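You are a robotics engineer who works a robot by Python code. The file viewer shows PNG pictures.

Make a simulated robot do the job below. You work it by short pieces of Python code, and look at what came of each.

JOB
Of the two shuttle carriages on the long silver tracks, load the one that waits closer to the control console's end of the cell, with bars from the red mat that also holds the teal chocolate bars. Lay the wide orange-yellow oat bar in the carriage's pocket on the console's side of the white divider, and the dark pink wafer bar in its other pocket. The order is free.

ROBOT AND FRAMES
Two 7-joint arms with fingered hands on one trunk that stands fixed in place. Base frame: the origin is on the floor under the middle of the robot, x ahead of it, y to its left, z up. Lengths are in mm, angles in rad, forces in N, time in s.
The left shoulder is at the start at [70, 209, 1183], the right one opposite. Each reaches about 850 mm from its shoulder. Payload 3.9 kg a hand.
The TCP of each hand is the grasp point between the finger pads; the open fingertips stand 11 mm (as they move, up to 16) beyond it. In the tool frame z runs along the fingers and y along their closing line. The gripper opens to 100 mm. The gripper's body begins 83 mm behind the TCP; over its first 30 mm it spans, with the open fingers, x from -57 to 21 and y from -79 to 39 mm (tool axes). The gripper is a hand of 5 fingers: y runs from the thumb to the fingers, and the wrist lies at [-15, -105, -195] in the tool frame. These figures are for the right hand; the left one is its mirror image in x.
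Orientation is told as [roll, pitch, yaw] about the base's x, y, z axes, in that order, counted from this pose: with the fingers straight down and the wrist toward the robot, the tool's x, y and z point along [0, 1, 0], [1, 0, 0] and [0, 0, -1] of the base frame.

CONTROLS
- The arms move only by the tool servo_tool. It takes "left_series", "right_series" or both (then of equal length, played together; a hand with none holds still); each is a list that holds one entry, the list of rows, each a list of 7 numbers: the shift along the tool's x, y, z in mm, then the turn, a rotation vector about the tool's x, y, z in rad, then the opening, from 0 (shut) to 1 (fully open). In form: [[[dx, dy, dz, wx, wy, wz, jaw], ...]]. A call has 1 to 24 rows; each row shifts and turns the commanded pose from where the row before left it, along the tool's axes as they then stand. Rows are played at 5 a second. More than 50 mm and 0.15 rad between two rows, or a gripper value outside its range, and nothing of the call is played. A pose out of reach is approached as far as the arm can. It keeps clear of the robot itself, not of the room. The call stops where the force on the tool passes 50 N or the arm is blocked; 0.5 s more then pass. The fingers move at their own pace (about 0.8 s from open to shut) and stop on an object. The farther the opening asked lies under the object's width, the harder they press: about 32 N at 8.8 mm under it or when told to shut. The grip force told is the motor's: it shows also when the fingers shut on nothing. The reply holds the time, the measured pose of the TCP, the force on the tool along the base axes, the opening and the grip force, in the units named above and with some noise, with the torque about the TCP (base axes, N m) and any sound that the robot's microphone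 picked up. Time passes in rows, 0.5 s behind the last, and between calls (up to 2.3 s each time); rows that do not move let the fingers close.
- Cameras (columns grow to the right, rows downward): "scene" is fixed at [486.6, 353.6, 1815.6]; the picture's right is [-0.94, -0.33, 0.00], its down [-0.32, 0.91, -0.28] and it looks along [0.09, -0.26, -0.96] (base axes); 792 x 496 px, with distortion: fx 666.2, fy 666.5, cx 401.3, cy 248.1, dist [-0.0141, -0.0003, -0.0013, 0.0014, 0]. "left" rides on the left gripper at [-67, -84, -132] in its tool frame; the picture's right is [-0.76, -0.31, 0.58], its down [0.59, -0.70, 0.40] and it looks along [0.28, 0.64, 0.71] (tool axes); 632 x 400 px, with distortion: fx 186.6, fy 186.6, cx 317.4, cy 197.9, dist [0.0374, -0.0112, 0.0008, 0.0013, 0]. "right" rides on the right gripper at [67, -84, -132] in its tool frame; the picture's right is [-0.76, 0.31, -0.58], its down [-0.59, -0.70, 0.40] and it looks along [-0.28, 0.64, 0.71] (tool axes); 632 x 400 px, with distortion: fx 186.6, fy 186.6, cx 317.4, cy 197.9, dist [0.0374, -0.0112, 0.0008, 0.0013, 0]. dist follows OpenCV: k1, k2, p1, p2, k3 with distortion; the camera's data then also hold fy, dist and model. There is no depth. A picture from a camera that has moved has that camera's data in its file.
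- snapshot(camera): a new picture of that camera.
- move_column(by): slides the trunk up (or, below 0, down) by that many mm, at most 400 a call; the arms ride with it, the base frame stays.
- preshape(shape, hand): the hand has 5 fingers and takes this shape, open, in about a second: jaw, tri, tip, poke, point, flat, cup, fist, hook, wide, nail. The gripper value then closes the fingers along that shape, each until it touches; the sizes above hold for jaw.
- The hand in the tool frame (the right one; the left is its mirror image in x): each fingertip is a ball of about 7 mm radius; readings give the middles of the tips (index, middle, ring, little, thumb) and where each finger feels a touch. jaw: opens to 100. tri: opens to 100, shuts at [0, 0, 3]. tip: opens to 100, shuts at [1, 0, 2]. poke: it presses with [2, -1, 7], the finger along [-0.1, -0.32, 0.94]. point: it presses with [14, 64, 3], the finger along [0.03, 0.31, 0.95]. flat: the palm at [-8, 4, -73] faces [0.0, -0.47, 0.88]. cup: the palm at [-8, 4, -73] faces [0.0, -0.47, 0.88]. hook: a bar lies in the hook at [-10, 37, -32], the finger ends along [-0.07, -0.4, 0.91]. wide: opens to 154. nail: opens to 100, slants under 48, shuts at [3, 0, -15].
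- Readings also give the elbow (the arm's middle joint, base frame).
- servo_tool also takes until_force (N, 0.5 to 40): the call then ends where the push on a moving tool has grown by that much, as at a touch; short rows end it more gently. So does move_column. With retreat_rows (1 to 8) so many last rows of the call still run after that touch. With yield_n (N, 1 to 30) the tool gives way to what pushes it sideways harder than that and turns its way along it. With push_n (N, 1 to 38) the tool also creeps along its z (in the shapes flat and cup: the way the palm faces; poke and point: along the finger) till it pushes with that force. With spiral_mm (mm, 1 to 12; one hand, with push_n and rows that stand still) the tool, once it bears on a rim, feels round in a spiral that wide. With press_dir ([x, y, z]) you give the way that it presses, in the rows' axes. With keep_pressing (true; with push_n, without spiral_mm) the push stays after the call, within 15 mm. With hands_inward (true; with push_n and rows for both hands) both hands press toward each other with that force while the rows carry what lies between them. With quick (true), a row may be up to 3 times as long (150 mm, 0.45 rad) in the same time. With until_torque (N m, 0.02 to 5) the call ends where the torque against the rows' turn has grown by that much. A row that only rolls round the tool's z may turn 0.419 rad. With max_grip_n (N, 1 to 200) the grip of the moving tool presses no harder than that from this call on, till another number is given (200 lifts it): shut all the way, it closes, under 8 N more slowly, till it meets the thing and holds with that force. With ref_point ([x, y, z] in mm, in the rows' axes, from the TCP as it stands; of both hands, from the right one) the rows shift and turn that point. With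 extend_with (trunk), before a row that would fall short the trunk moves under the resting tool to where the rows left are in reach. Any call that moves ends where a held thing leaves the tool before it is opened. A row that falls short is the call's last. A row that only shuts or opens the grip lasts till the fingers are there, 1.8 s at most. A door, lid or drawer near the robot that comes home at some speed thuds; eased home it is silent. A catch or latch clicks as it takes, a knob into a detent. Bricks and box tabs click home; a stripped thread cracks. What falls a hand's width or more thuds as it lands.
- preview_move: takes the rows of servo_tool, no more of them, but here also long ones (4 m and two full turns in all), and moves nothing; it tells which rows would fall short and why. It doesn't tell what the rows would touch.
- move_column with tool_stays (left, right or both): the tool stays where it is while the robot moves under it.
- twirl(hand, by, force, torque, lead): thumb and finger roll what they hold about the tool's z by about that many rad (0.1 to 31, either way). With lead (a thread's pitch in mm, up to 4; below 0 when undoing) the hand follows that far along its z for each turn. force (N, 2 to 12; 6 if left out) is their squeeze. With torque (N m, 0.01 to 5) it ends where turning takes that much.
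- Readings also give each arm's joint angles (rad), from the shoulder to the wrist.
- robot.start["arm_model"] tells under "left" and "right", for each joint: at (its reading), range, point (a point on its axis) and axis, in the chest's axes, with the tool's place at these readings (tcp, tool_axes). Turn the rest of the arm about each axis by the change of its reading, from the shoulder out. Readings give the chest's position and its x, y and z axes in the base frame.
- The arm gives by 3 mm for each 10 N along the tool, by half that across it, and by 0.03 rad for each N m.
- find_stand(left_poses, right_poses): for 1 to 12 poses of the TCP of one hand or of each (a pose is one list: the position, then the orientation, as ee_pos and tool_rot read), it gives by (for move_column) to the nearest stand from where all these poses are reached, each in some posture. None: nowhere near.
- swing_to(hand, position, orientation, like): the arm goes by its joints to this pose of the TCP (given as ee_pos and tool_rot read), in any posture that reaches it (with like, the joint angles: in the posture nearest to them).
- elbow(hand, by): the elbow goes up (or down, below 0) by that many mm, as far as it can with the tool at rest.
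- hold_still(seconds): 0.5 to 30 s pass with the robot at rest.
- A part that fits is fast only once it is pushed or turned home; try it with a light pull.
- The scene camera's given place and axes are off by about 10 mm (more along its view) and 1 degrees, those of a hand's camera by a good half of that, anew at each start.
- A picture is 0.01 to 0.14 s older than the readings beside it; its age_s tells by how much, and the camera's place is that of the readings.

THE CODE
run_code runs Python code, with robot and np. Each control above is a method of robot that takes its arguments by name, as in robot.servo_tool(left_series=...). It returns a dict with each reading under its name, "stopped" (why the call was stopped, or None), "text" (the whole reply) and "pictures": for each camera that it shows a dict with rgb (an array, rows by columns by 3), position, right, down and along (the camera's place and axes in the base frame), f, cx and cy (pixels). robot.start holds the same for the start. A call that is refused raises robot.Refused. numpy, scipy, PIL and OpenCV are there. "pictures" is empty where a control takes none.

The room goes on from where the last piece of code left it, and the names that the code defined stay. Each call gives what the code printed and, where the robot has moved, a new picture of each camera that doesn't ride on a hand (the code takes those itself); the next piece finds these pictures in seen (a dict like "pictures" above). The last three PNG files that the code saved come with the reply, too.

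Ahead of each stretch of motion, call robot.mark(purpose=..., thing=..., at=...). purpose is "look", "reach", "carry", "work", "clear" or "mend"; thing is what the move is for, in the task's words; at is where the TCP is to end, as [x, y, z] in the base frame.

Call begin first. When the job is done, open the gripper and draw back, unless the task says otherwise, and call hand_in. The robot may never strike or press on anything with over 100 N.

Request:
begin()

```text
The code runs in /workdir/runs/start0.
time: 0.0
left_ee_pos: [362.6, 343.9, 1193.2]
left_tool_rot: [0.0, -0.001, 0.429]
left_wrist_force: [0.2, -0.6, -0.7]
left_moment: [0.0, -0.02, 0.02]
left_finger_gap: 99.7
left_grasp_force: 0.0
left_shape: jaw
left_fingertips: [[-5.8, 55.1, -0.4], [10.3, 57.2, 3.3], [28.0, 58.3, -0.3], [43.1, 54.2, -21.1], [0.8, -58.3, 3.0]]
left_joint angles: [1.784, 1.71, 2.159, 2.351, 0.698, 2.313, -3.011]
left_elbow: [50.8, 498.5, 1191.9]
right_ee_pos: [598.9, -0.1, 1181.2]
right_tool_rot: [0.0, -0.001, 0.43]
right_wrist_force: [-0.5, -0.8, -0.4]
right_moment: [0.01, 0.0, -0.03]
right_finger_gap: 100.0
right_grasp_force: 0.1
right_shape: jaw
right_fingertips: [[6.5, 55.5, 0.1], [-11.6, 57.8, 4.2], [-27.6, 57.7, 0.0], [-43.2, 52.0, -21.9], [0.0, -58.0, 2.5]]
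right_joint angles: [2.557, 0.267, 0.77, 1.477, -0.578, -0.92, 0.641]
right_elbow: [243.0, -265.2, 1408.5]
trunk travel left (down, up): [-825.0, 15.0]
chest position: [0.5, 0.9, 1183.2]
chest axes: [[1.0, 0.0, 0.0], [0.0, 1.0, 0.0], [0.0, 0.0, 1.0]]
at 0 s; pictures: scene
```

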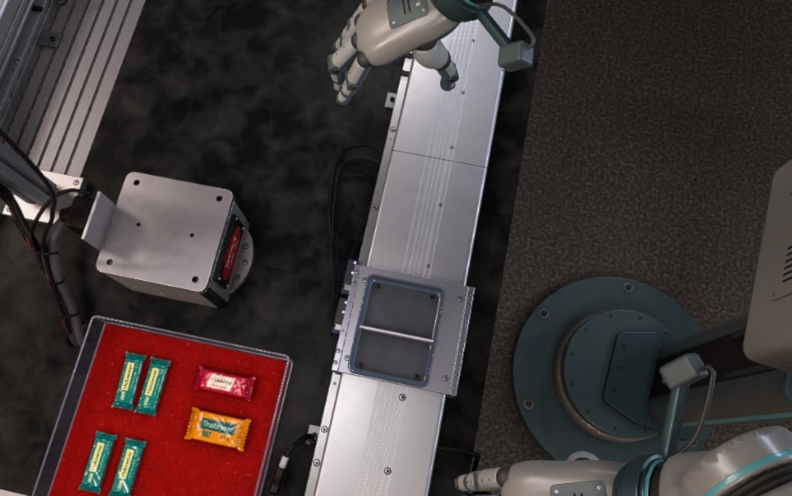

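```python
from PIL import Image
import cv2
print(robot.start.keys())
def save(p,name,scale=2):
    im=Image.fromarray(np.asarray(p['rgb']).astype(np.uint8))
    im=im.resize((int(im.width*scale),int(im.height*scale)),Image.LANCZOS)
    im.save(name)
P={}
for c in ['scene','left','right']:
    r=robot.snapshot(camera=c)
    P[c]=r['pictures'][c]
    print(c,{k:v for k,v in P[c].items() if k!='rgb'})
    save(P[c],c+'0.png',2)
print(robot.start['arm_model'])
```

```text
dict_keys(['stopped', 'text', 'time', 'left_ee_pos', 'left_tool_rot', 'left_wrist_force', 'left_moment', 'left_finger_gap', 'left_grasp_force', 'left_shape', 'left_fingertips', 'left_joint angles', 'left_elbow', 'right_ee_pos', 'right_tool_rot', 'right_wrist_force', 'right_moment', 'right_finger_gap', 'right_grasp_force', 'right_shape', 'right_fingertips', 'right_joint angles', 'right_elbow', 'trunk travel left (down, up)', 'chest position', 'chest axes', 'pictures', 'arm_model'])
scene {'position': array([ 486.6,  353.6, 1815.6]), 'right': array([-0.9438, -0.3304,  0.    ]), 'down': array([-0.3174,  0.9069, -0.2771]), 'along': array([ 0.0916, -0.2616, -0.9608]), 'f': 666.2, 'cx': 401.3, 'cy': 248.1, 'fy': 666.5, 'dist': array([-0.0141, -0.0003, -0.0013,  0.0014,  0.    ]), 'model': 'radial', 'age_s': 0.027}
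left {'position': array([ 312.5,  247.4, 1325.5]), 'right': array([ 0.037 , -0.8161, -0.5766]), 'down': array([-0.8845,  0.2418, -0.399 ]), 'along': array([ 0.465 ,  0.5248, -0.713 ]), 'f': 186.6, 'cx': 317.4, 'cy': 197.9, 'fy': 186.6, 'dist': array([ 0.0374, -0.0112,  0.0008,  0.0013,  0.    ]), 'model': 'radial', 'age_s': 0.044}
right {'position': array([ 495.3,   25.8, 1312.3]), 'right': array([ 0.5933, -0.5611,  0.5771]), 'down': array([-0.3938, -0.8276, -0.3998]), 'along': array([ 0.702 ,  0.0099, -0.7121]), 'f': 186.6, 'cx': 317.4, 'cy': 197.9, 'fy': 186.6, 'dist': array([ 0.0374, -0.0112,  0.0008,  0.0013,  0.    ]), 'model': 'radial', 'age_s': 0.024}
{'left': {'at': [1.7832, 1.71042, 2.15827, 2.35166, 0.69796, 2.31169, -3.00999], 'range': [[-1.15192, 2.96706], [-0.40143, 2.56563], [-2.56563, 2.56563], [0.03491, 2.51327], [-2.86234, 2.86234], [-2.86234, 2.86234], [-3.00197, 3.00197]], 'point': [[70.0, 139.5, 0.0], [70.0, 208.7, 0.0], [58.2, 294.3, -2.5], [51.2, 497.5, 12.8], [125.8, 454.5, 84.1], [259.8, 313.7, 205.3], [290.0, 327.4, 161.4]], 'axis': [[0.0, -1.0, 0.0], [-0.2109, 0.0, 0.9775], [0.136, -0.9903, 0.0293], [0.712, 0.0771, -0.6979], [-0.5851, 0.6148, -0.5289], [-0.549, 0.6931, 0.4672], [-0.5474, -0.2502, 0.7986]], 'slides': [False, False, False, False, False, False, False], 'tcp': [361.8, 343.7, 10.4], 'tool_axes': [[-0.4166, 0.9091, -0.0007], [0.9091, 0.4166, 0.0001], [0.0004, -0.0007, -1.0]]}, 'right': {'at': [2.55621, 0.26721, 0.76986, 1.47742, -0.5784, -0.92049, 0.63984], 'range': [[-1.15192, 2.96706], [-0.40143, 2.56563], [-2.56563, 2.56563], [0.03491, 2.51327], [-2.86234, 2.86234], [-2.86234, 2.86234], [-3.00197, 3.00197]], 'point': [[70.0, -139.5, 0.0], [70.0, -208.8, 0.0], [116.0, -231.6, 69.5], [244.3, -264.9, 224.4], [338.6, -205.1, 230.8], [509.6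, -57.7, 192.4], [539.8, -43.9, 148.5]], 'axis': [[0.0, -1.0, 0.0], [0.8335, 0.0, -0.5525], [0.5329, -0.264, 0.8039], [-0.4755, 0.6925, 0.5426], [0.7466, 0.6439, -0.1675], [0.9385, -0.3341, -0.0875], [0.5479, 0.2508, -0.7981]], 'slides': [False, False, False, False, False, False, False], 'tcp': [599.2, -0.2, -2.4], 'tool_axes': [[-0.4166, 0.9091, -0.0002], [0.9091, 0.4166, 0.0009], [0.0009, 0.0002, -1.0]]}}
at 0 s; pictures: scene0.png, left0.png, right0.png
```

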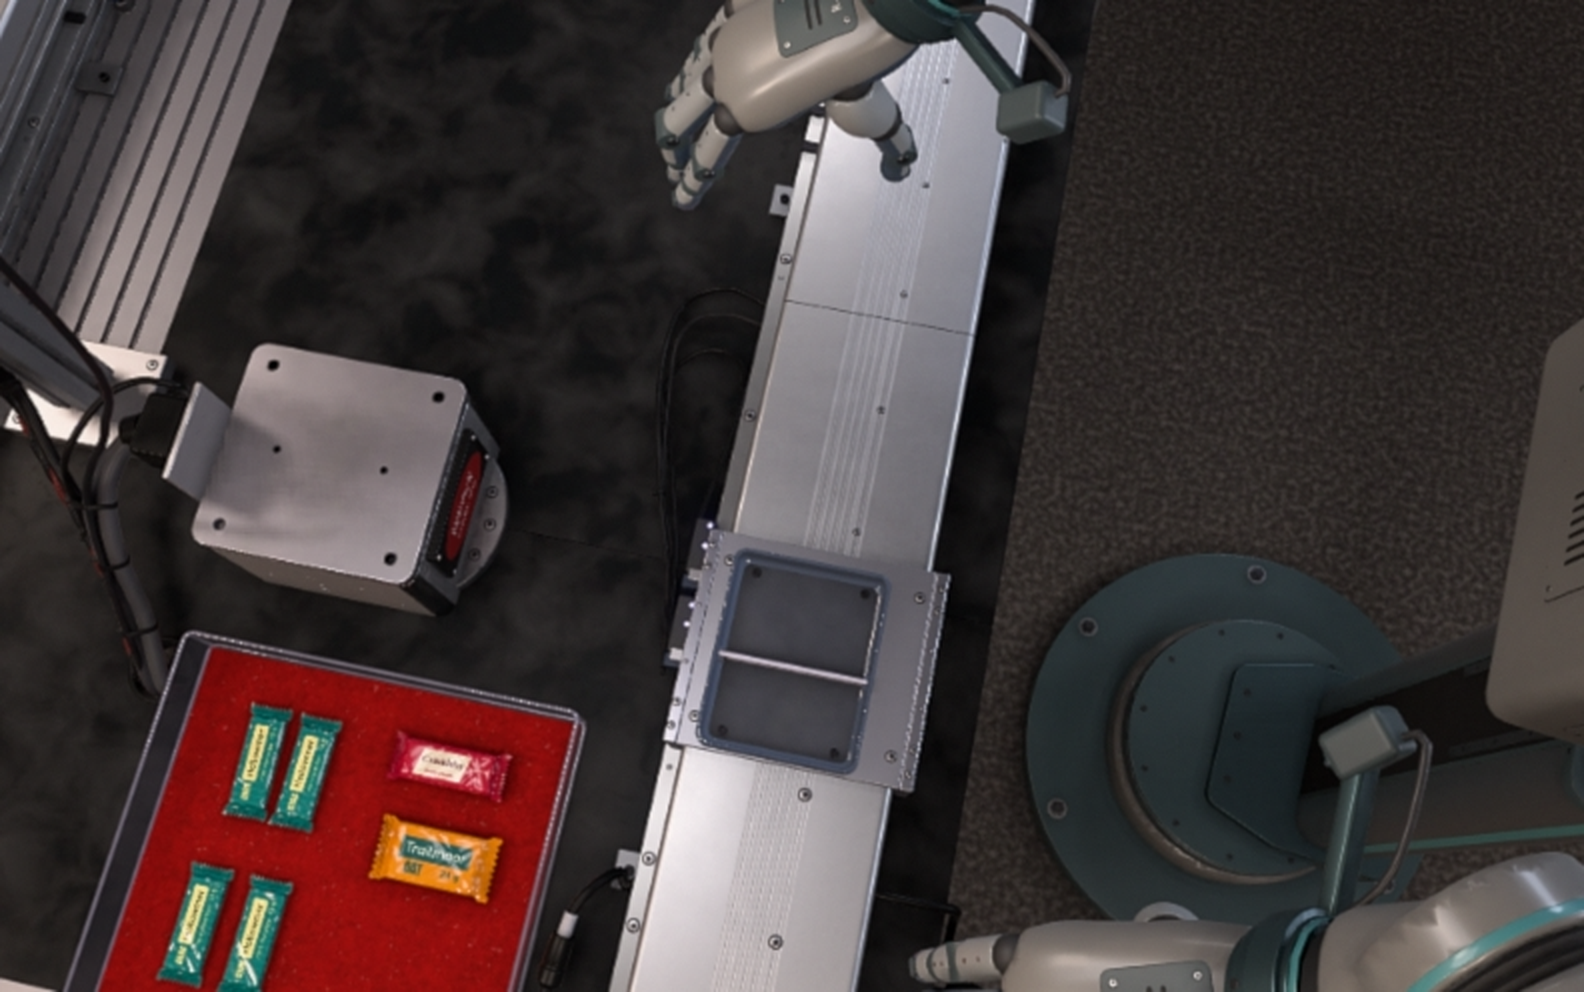

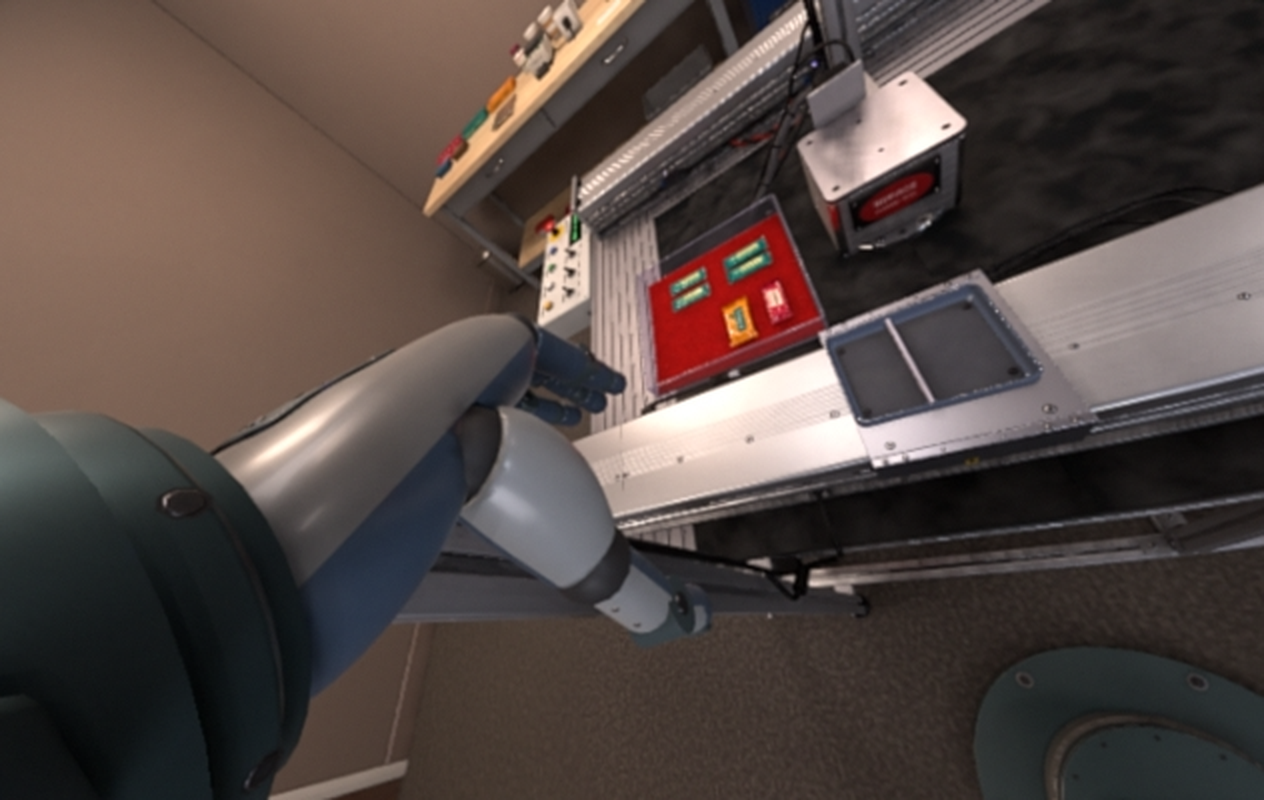

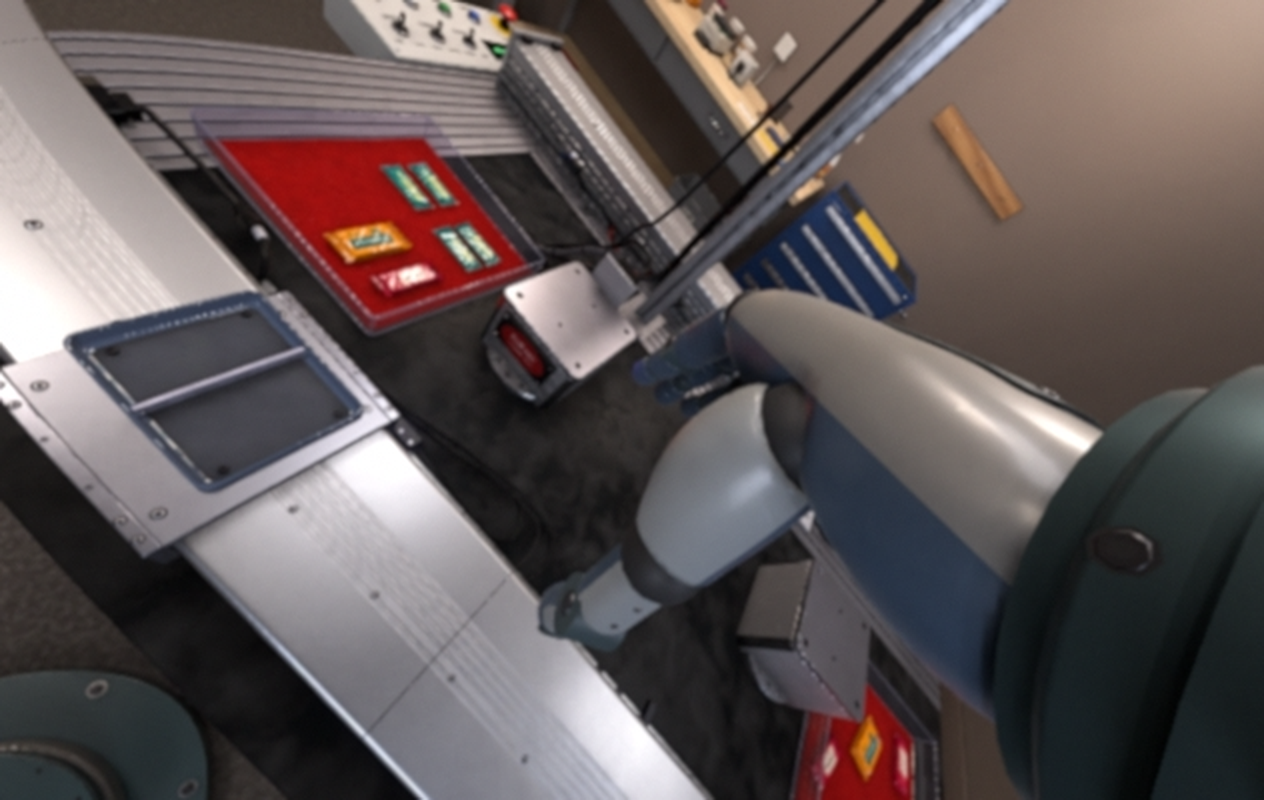

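```python
def crop(p,box,name,scale=4,gamma=1.0):
    a=np.asarray(p['rgb']).astype(np.float32)/255
    a=(a**gamma*255).clip(0,255).astype(np.uint8)
    im=Image.fromarray(a).crop(box)
    im=im.resize((int(im.width*scale),int(im.height*scale)),Image.BICUBIC)
    im.save(name)
crop(P['left'],(230,0,632,280),'a.png',4,0.75)
crop(P['right'],(0,0,400,250),'b.png',4,0.75)
crop(P['right'],(250,200,632,400),'c.png',4,0.7)
```

```text
at 0 s; pictures: a.png, b.png, c.png
```

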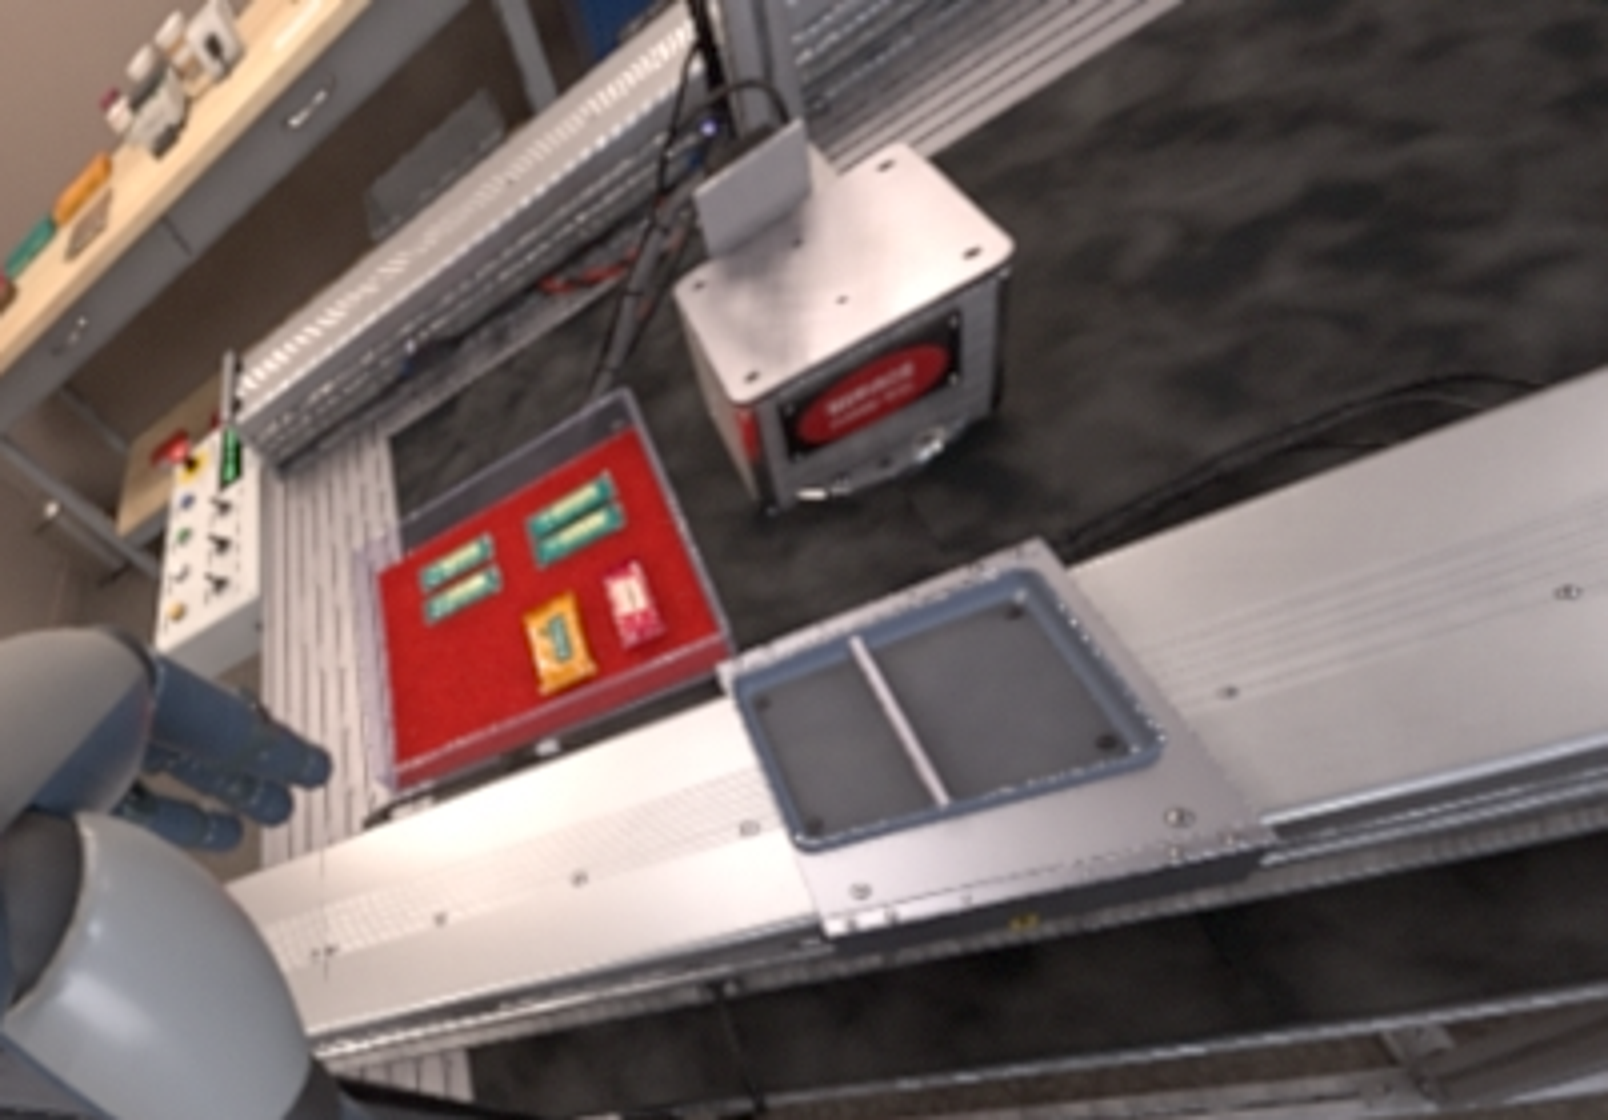

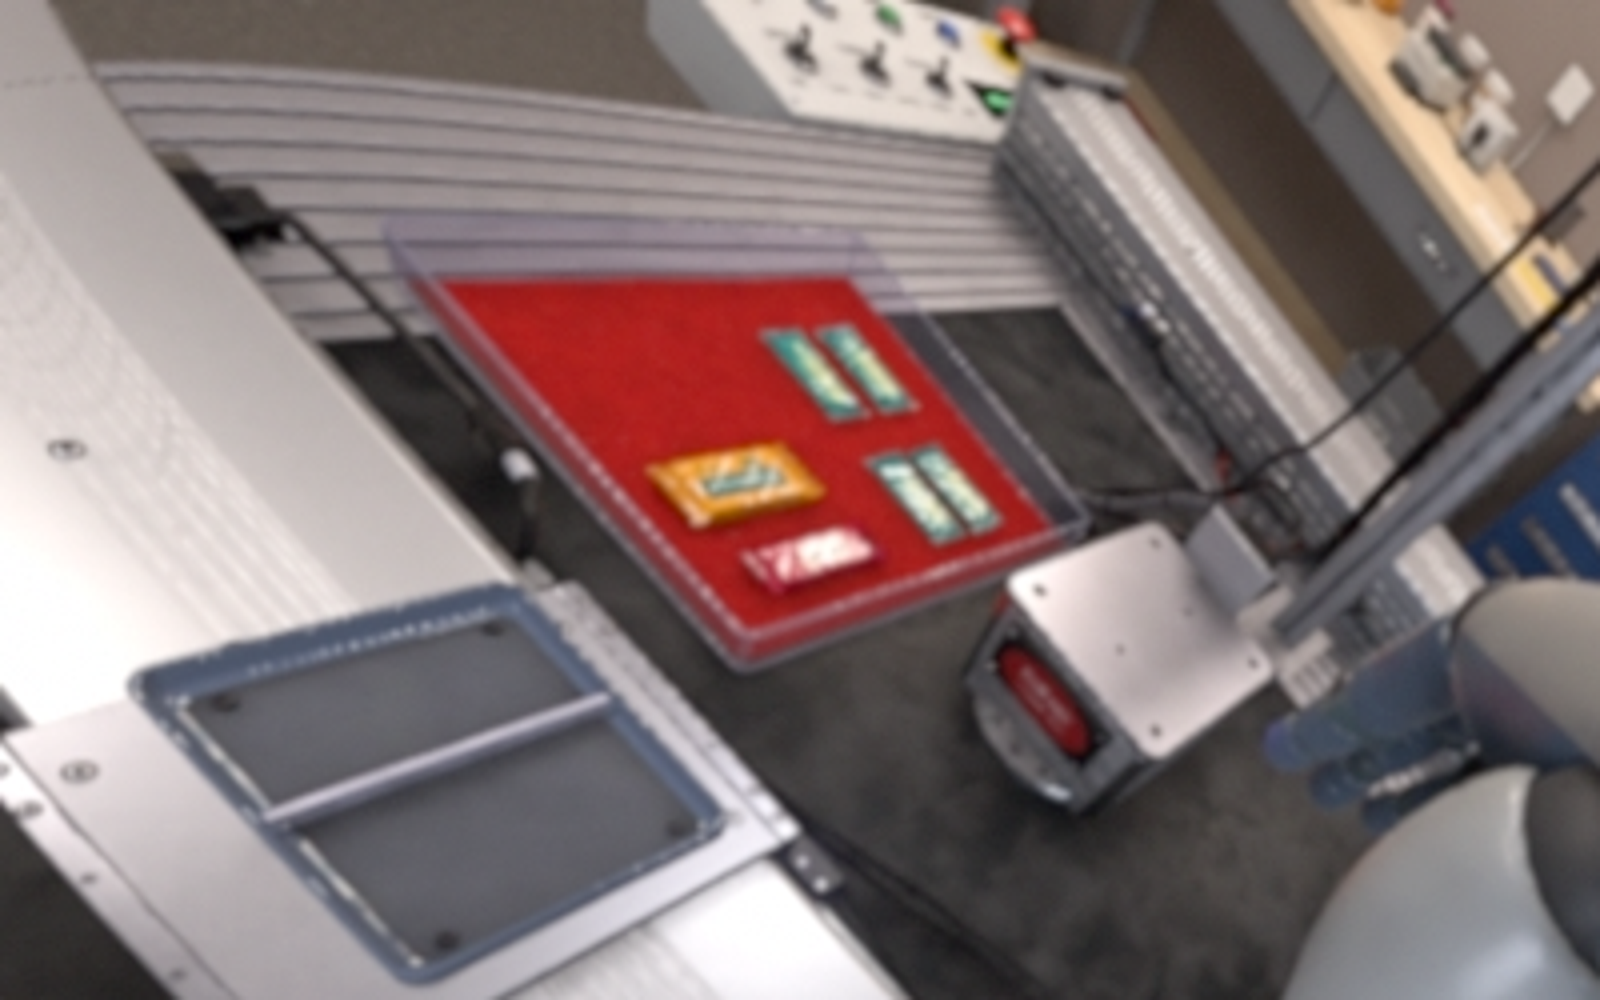

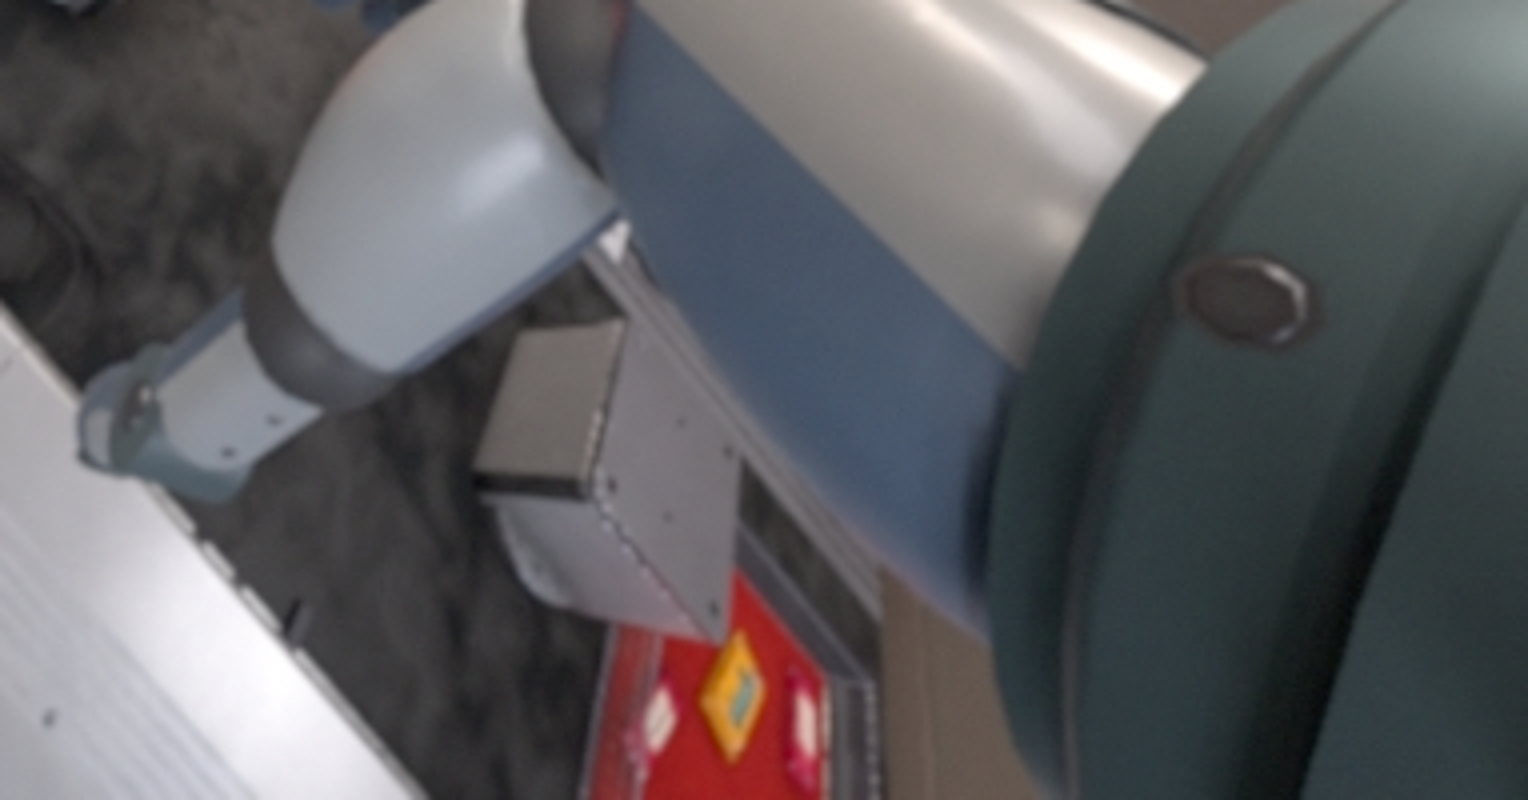

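```python
crop(P['scene'],(320,250,490,410),'a.png',8,0.75)
crop(P['scene'],(160,330,310,470),'b.png',9,0.9)
crop(P['scene'],(0,150,330,496),'c.png',4,0.7)
def K(p): return np.array([[p['f'],0,p['cx']],[0,p.get('fy',p['f']),p['cy']],[0,0,1]])
def Rc(p): return np.array([p['right'],p['down'],p['along']]).T
def ray(p,uv):
    n=cv2.undistortPointsIter(np.array([[uv]],float),K(p),np.array(p['dist'],float),None,None,(3,100,1e-10))[0,0]
    d=Rc(p)@np.array([n[0],n[1],1]); return np.array(p['position'],float),d/np.linalg.norm(d)
def proj(p,X):
    X=np.atleast_2d(np.array(X,float)); Xc=(X-p['position'])@Rc(p)
    return cv2.projectPoints(Xc,np.zeros(3),np.zeros(3),K(p),np.array(p['dist'],float))[0][:,0]
def tri(obs):
    A=np.zeros((3,3));b=np.zeros(3);rs=[]
    for p,uv in obs:
        o,d=ray(p,uv);M=np.eye(3)-np.outer(d,d);A+=M;b+=M@o;rs.append((o,M))
    X=np.linalg.solve(A,b)
    return X,[round(float(np.linalg.norm(M@(X-o))),1) for o,M in rs]
def onz(p,uv,z):
    o,d=ray(p,uv);return o+d*(z-o[2])/d[2]
S=lambda u,v:(P['scene'],(u/2-0.5+0.25,v/2-0.5+0.25))
L=lambda u,v:(P['left'],(230+(u+.5)/4-0.5,(v+.5)/4-0.5))
R_=lambda u,v:(P['right'],((u+.5)/4-0.5,(v+.5)/4-0.5))
pts={'s1':[S(756,572),L(1016,610),R_(680,828)],'s2':[S(865,594),L(1108,742),R_(446,940)],'s3':[S(722,730),L(762,704),R_(492,628)],'s4':[S(834,752),L(814,826),R_(226,703)],
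'div_far':[S(721,654),L(854,638),R_(608,702)],'div_near':[S(867,682),L(943,804),R_(268,818)],
'oat':[S(436,857),L(560,642),R_(738,480)],'pink':[S(450,766),L(634,603),R_(812,556)],
'box1':[S(273,365),L(885,164),R_(1253,663)],'box2':[S(438,397),L(971,253),R_(1155,731)],'box3':[S(390,559),L(752,377),R_(1040,590)],'box4':[S(219,524),L(699,287),R_(1156,542)],
'trk':[S(804,795),L(749,828),R_(66,449)]}
np.set_printoptions(precision=1,suppress=True)
for k,o in pts.items():
    print(k,*tri(o),'LR',*tri(o[1:]),'SL',*tri(o[:2]))
```

```text
s1 [578.  164.2 908.5] [9.4, 7.0, 7.1] LR [568.  160.6 923.4] [0.3, 0.3] SL [588.  159.3 890.4] [5.9, 5.9]
s2 [499.5 154.9 911.2] [10.7, 5.3, 8.0] LR [492.1 152.3 923. ] [0.5, 0.5] SL [509.7 148.5 884.1] [4.9, 4.9]
s3 [562.8 275.6 910.8] [8.6, 6.0, 7.6] LR [553.4 268.8 925.2] [0.1, 0.1] SL [573.3 274.3 890.3] [3.8, 3.8]
s4 [485.8 265.5 911.8] [9.2, 4.3, 7.5] LR [479.2 260.7 922.9] [0.5, 0.5] SL [495.3 264.1 883.6] [1.9, 1.9]
div_far [581.3 227.4 917.8] [8.5, 6.2, 7.6] LR [571.7 221.6 932.3] [1.1, 1.1] SL [590.4 225.4 903.9] [5.1, 5.1]
div_near [480.  214.7 922.2] [9.3, 3.9, 7.7] LR [473.8 211.2 932.4] [1.2, 1.2] SL [489.  211.5 896.5] [2.9, 2.9]
oat [742.  421.6 802.7] [8.0, 10.1, 8.0] LR [721.6 403.3 829.7] [0.4, 0.4] SL [754.3 422.9 786. ] [6.8, 6.8]
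pink [758.6 357.6 798. ] [8.7, 10.3, 8.7] LR [736.  342.1 826.4] [0.4, 0.4] SL [772.  357.2 780.4] [7.0, 7.0]
box1 [976.1 128.9 896.6] [9.2, 12.1, 3.6] LR [942.7 124.4 920.9] [2.4, 2.4] SL [982.  125.7 891.3] [10.4, 10.4]
box2 [849.1 112.8 894.5] [8.2, 10.7, 5.0] LR [823.3 110.  917.6] [1.7, 1.7] SL [855.9 109.  888.4] [8.9, 8.9]
box3 [830.9 237.8 898.7] [7.6, 10.4, 5.5] LR [807.7 229.  919.7] [1.7, 1.7] SL [839.8 234.9 889.5] [8.1, 8.1]
box4 [959.4 253.9 897.3] [7.8, 11.7, 4.7] LR [928.8 243.6 919.6] [2.8, 2.8] SL [968.5 251.2 888.2] [9.1, 9.1]
trk [482.6 300.  981. ] [21.0, 26.4, 14.4] LR [468.3 289.4 999.1] [16.6, 16.6] SL [506.1 296.7 871.2] [3.1, 3.1]
at 0 s; pictures: a.png, b.png, c.png
```

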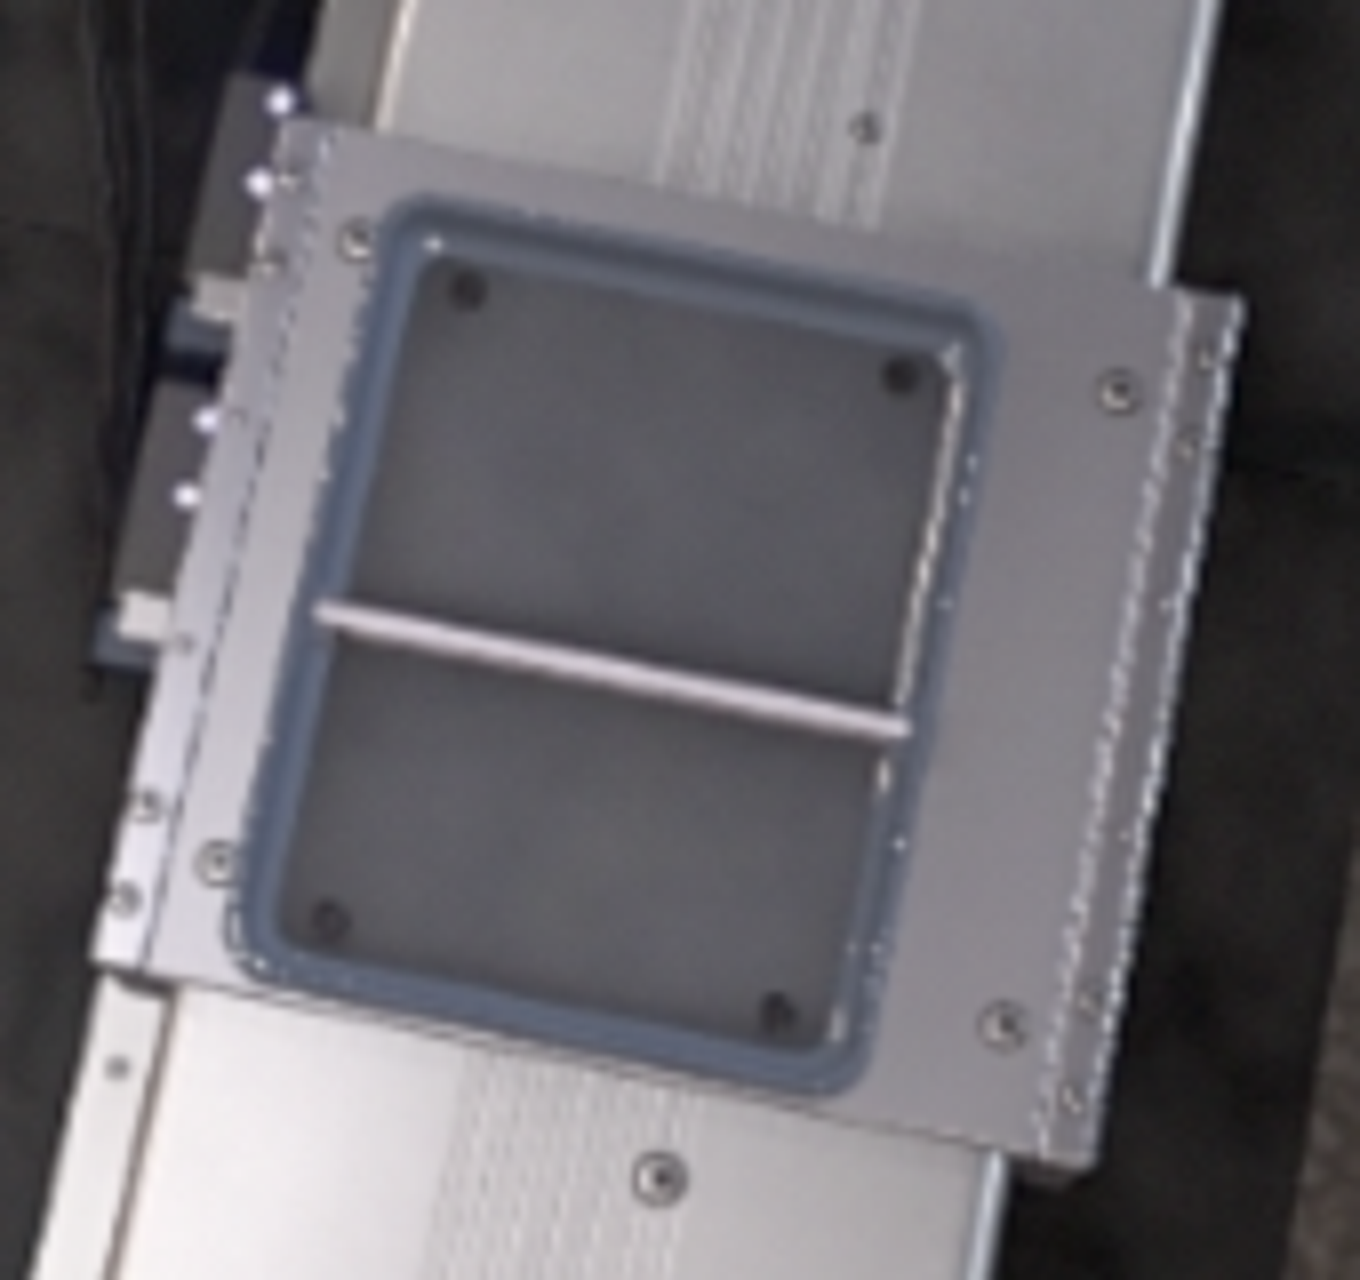

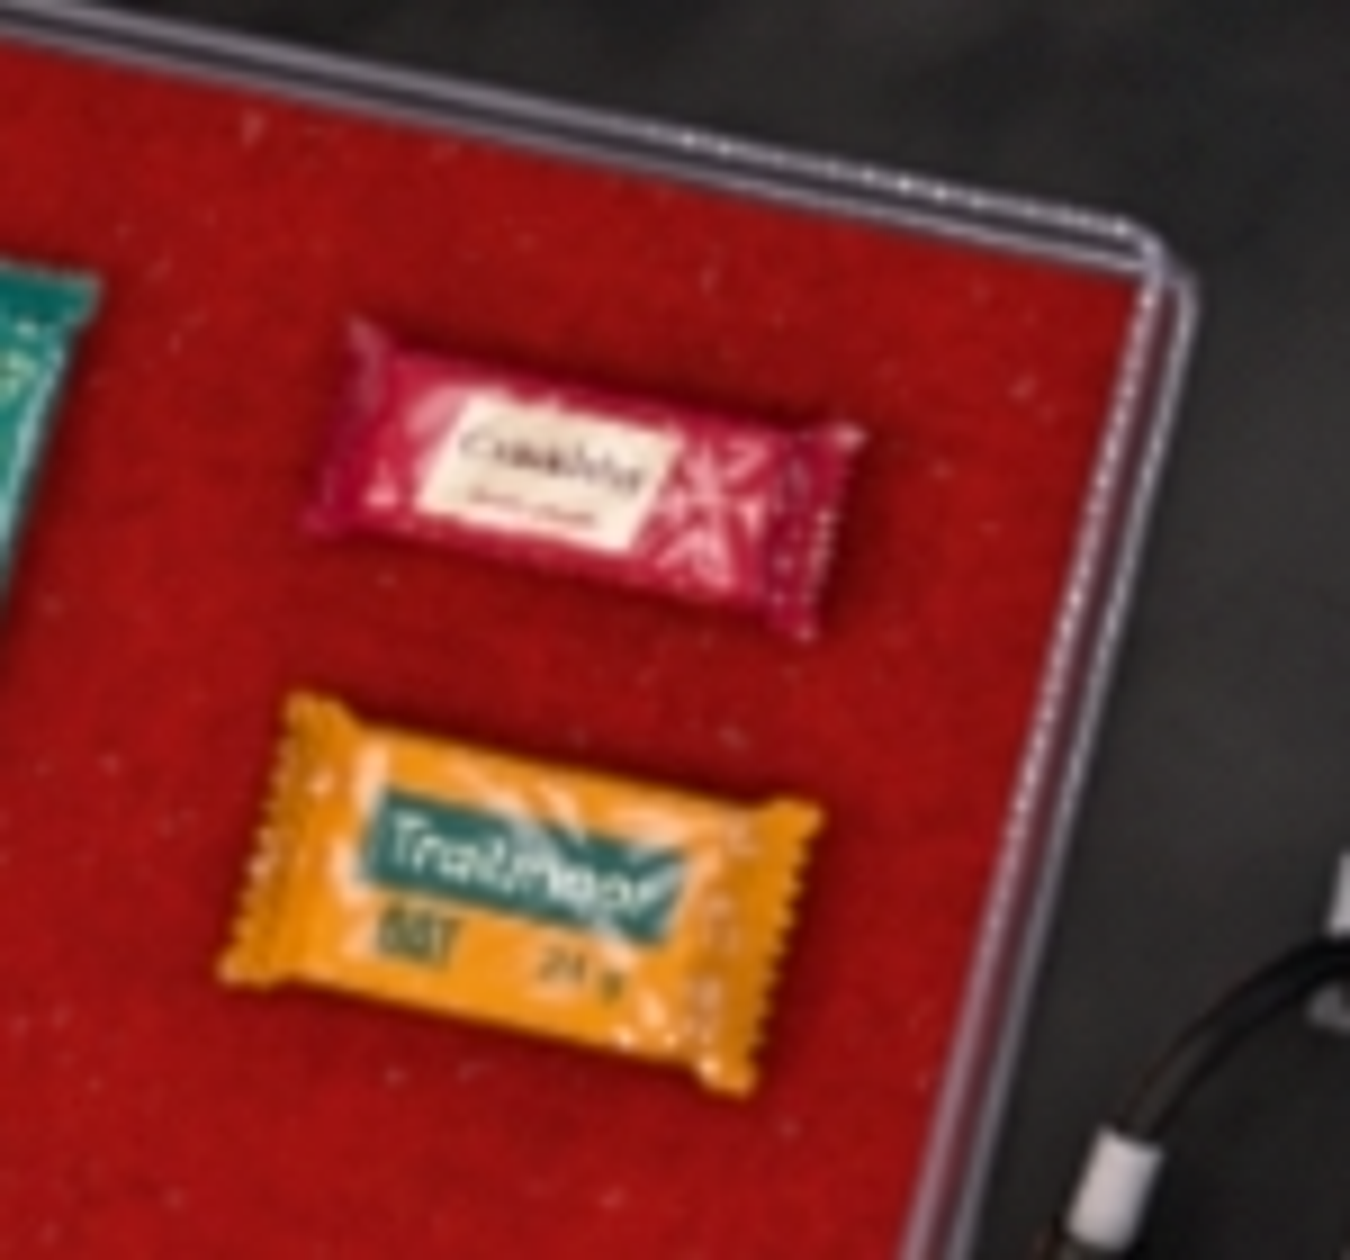

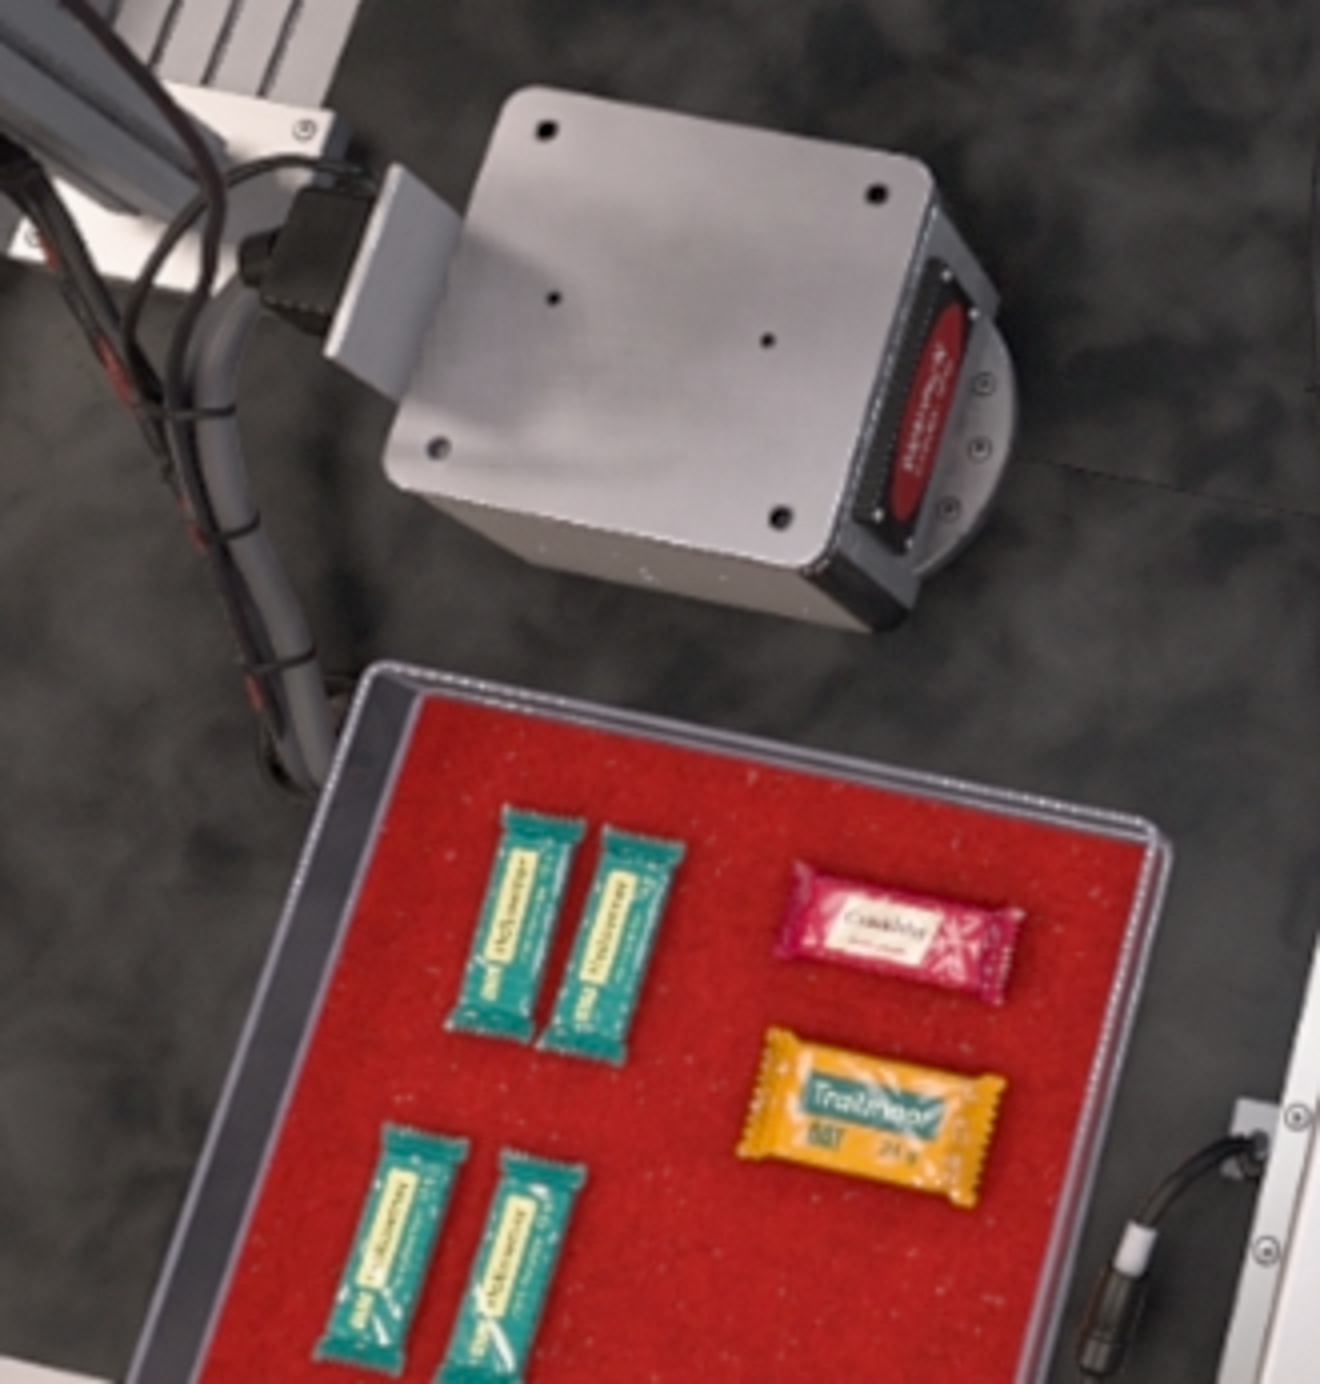

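```python
from scipy.spatial.transform import Rotation as Rot
R0=np.array([[0,1,0],[1,0,0],[0,0,-1]],float).T
def Rtool(rpy): return Rot.from_euler('xyz',rpy).as_matrix()@R0
def rpy_of(R): return Rot.from_matrix(R@R0.T).as_euler('xyz')
st=robot.start
def tips(r,h): return np.array(r[h+'_ee_pos'])+np.array(r[h+'_fingertips'])@Rtool(r[h+'_tool_rot']).T
def overlay(p,box,name,scale,X,gamma=0.7,rad=None):
    a=np.asarray(p['rgb']).astype(np.float32)/255
    a=(a**gamma*255).clip(0,255).astype(np.uint8)
    im=Image.fromarray(a).crop(box); im=np.array(im.resize((int(im.width*scale),int(im.height*scale)),Image.BICUBIC))
    if len(X):
      for x,uv in zip(X,proj(p,X)):
        c=((uv-box[:2]+0.5)*scale-0.5)
        if np.abs(c).max()>1e4: continue
        cv2.drawMarker(im,tuple(int(round(t)) for t in c),(0,255,0),cv2.MARKER_CROSS,8,1)
        if rad: cv2.circle(im,tuple(int(round(t)) for t in c),int(rad*p['f']/((x-p['position'])@p['along'])*scale),(0,255,0),1)
    Image.fromarray(im).save(name)
T=np.vstack([tips(st,'left'),tips(st,'right')])
overlay(P['scene'],(310,0,550,130),'a.png',6,T,rad=7)
overlay(P['left'],(230,140,390,340),'b.png',6,T,rad=7)
overlay(P['right'],(250,140,410,340),'c.png',6,T,rad=7)
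print(proj(P['scene'],T))
```

```text
[[474.6 476.3]
 [474.  495.3]
 [475.7 517.2]
 [485.4 538.6]
 [601.1 471.3]
 [360.2  88.9]
 [357.1  76. ]
 [355.8  60.9]
 [358.8  36.1]
 [465.2  75.8]]
at 0 s; pictures: a.png, b.png, c.png
```

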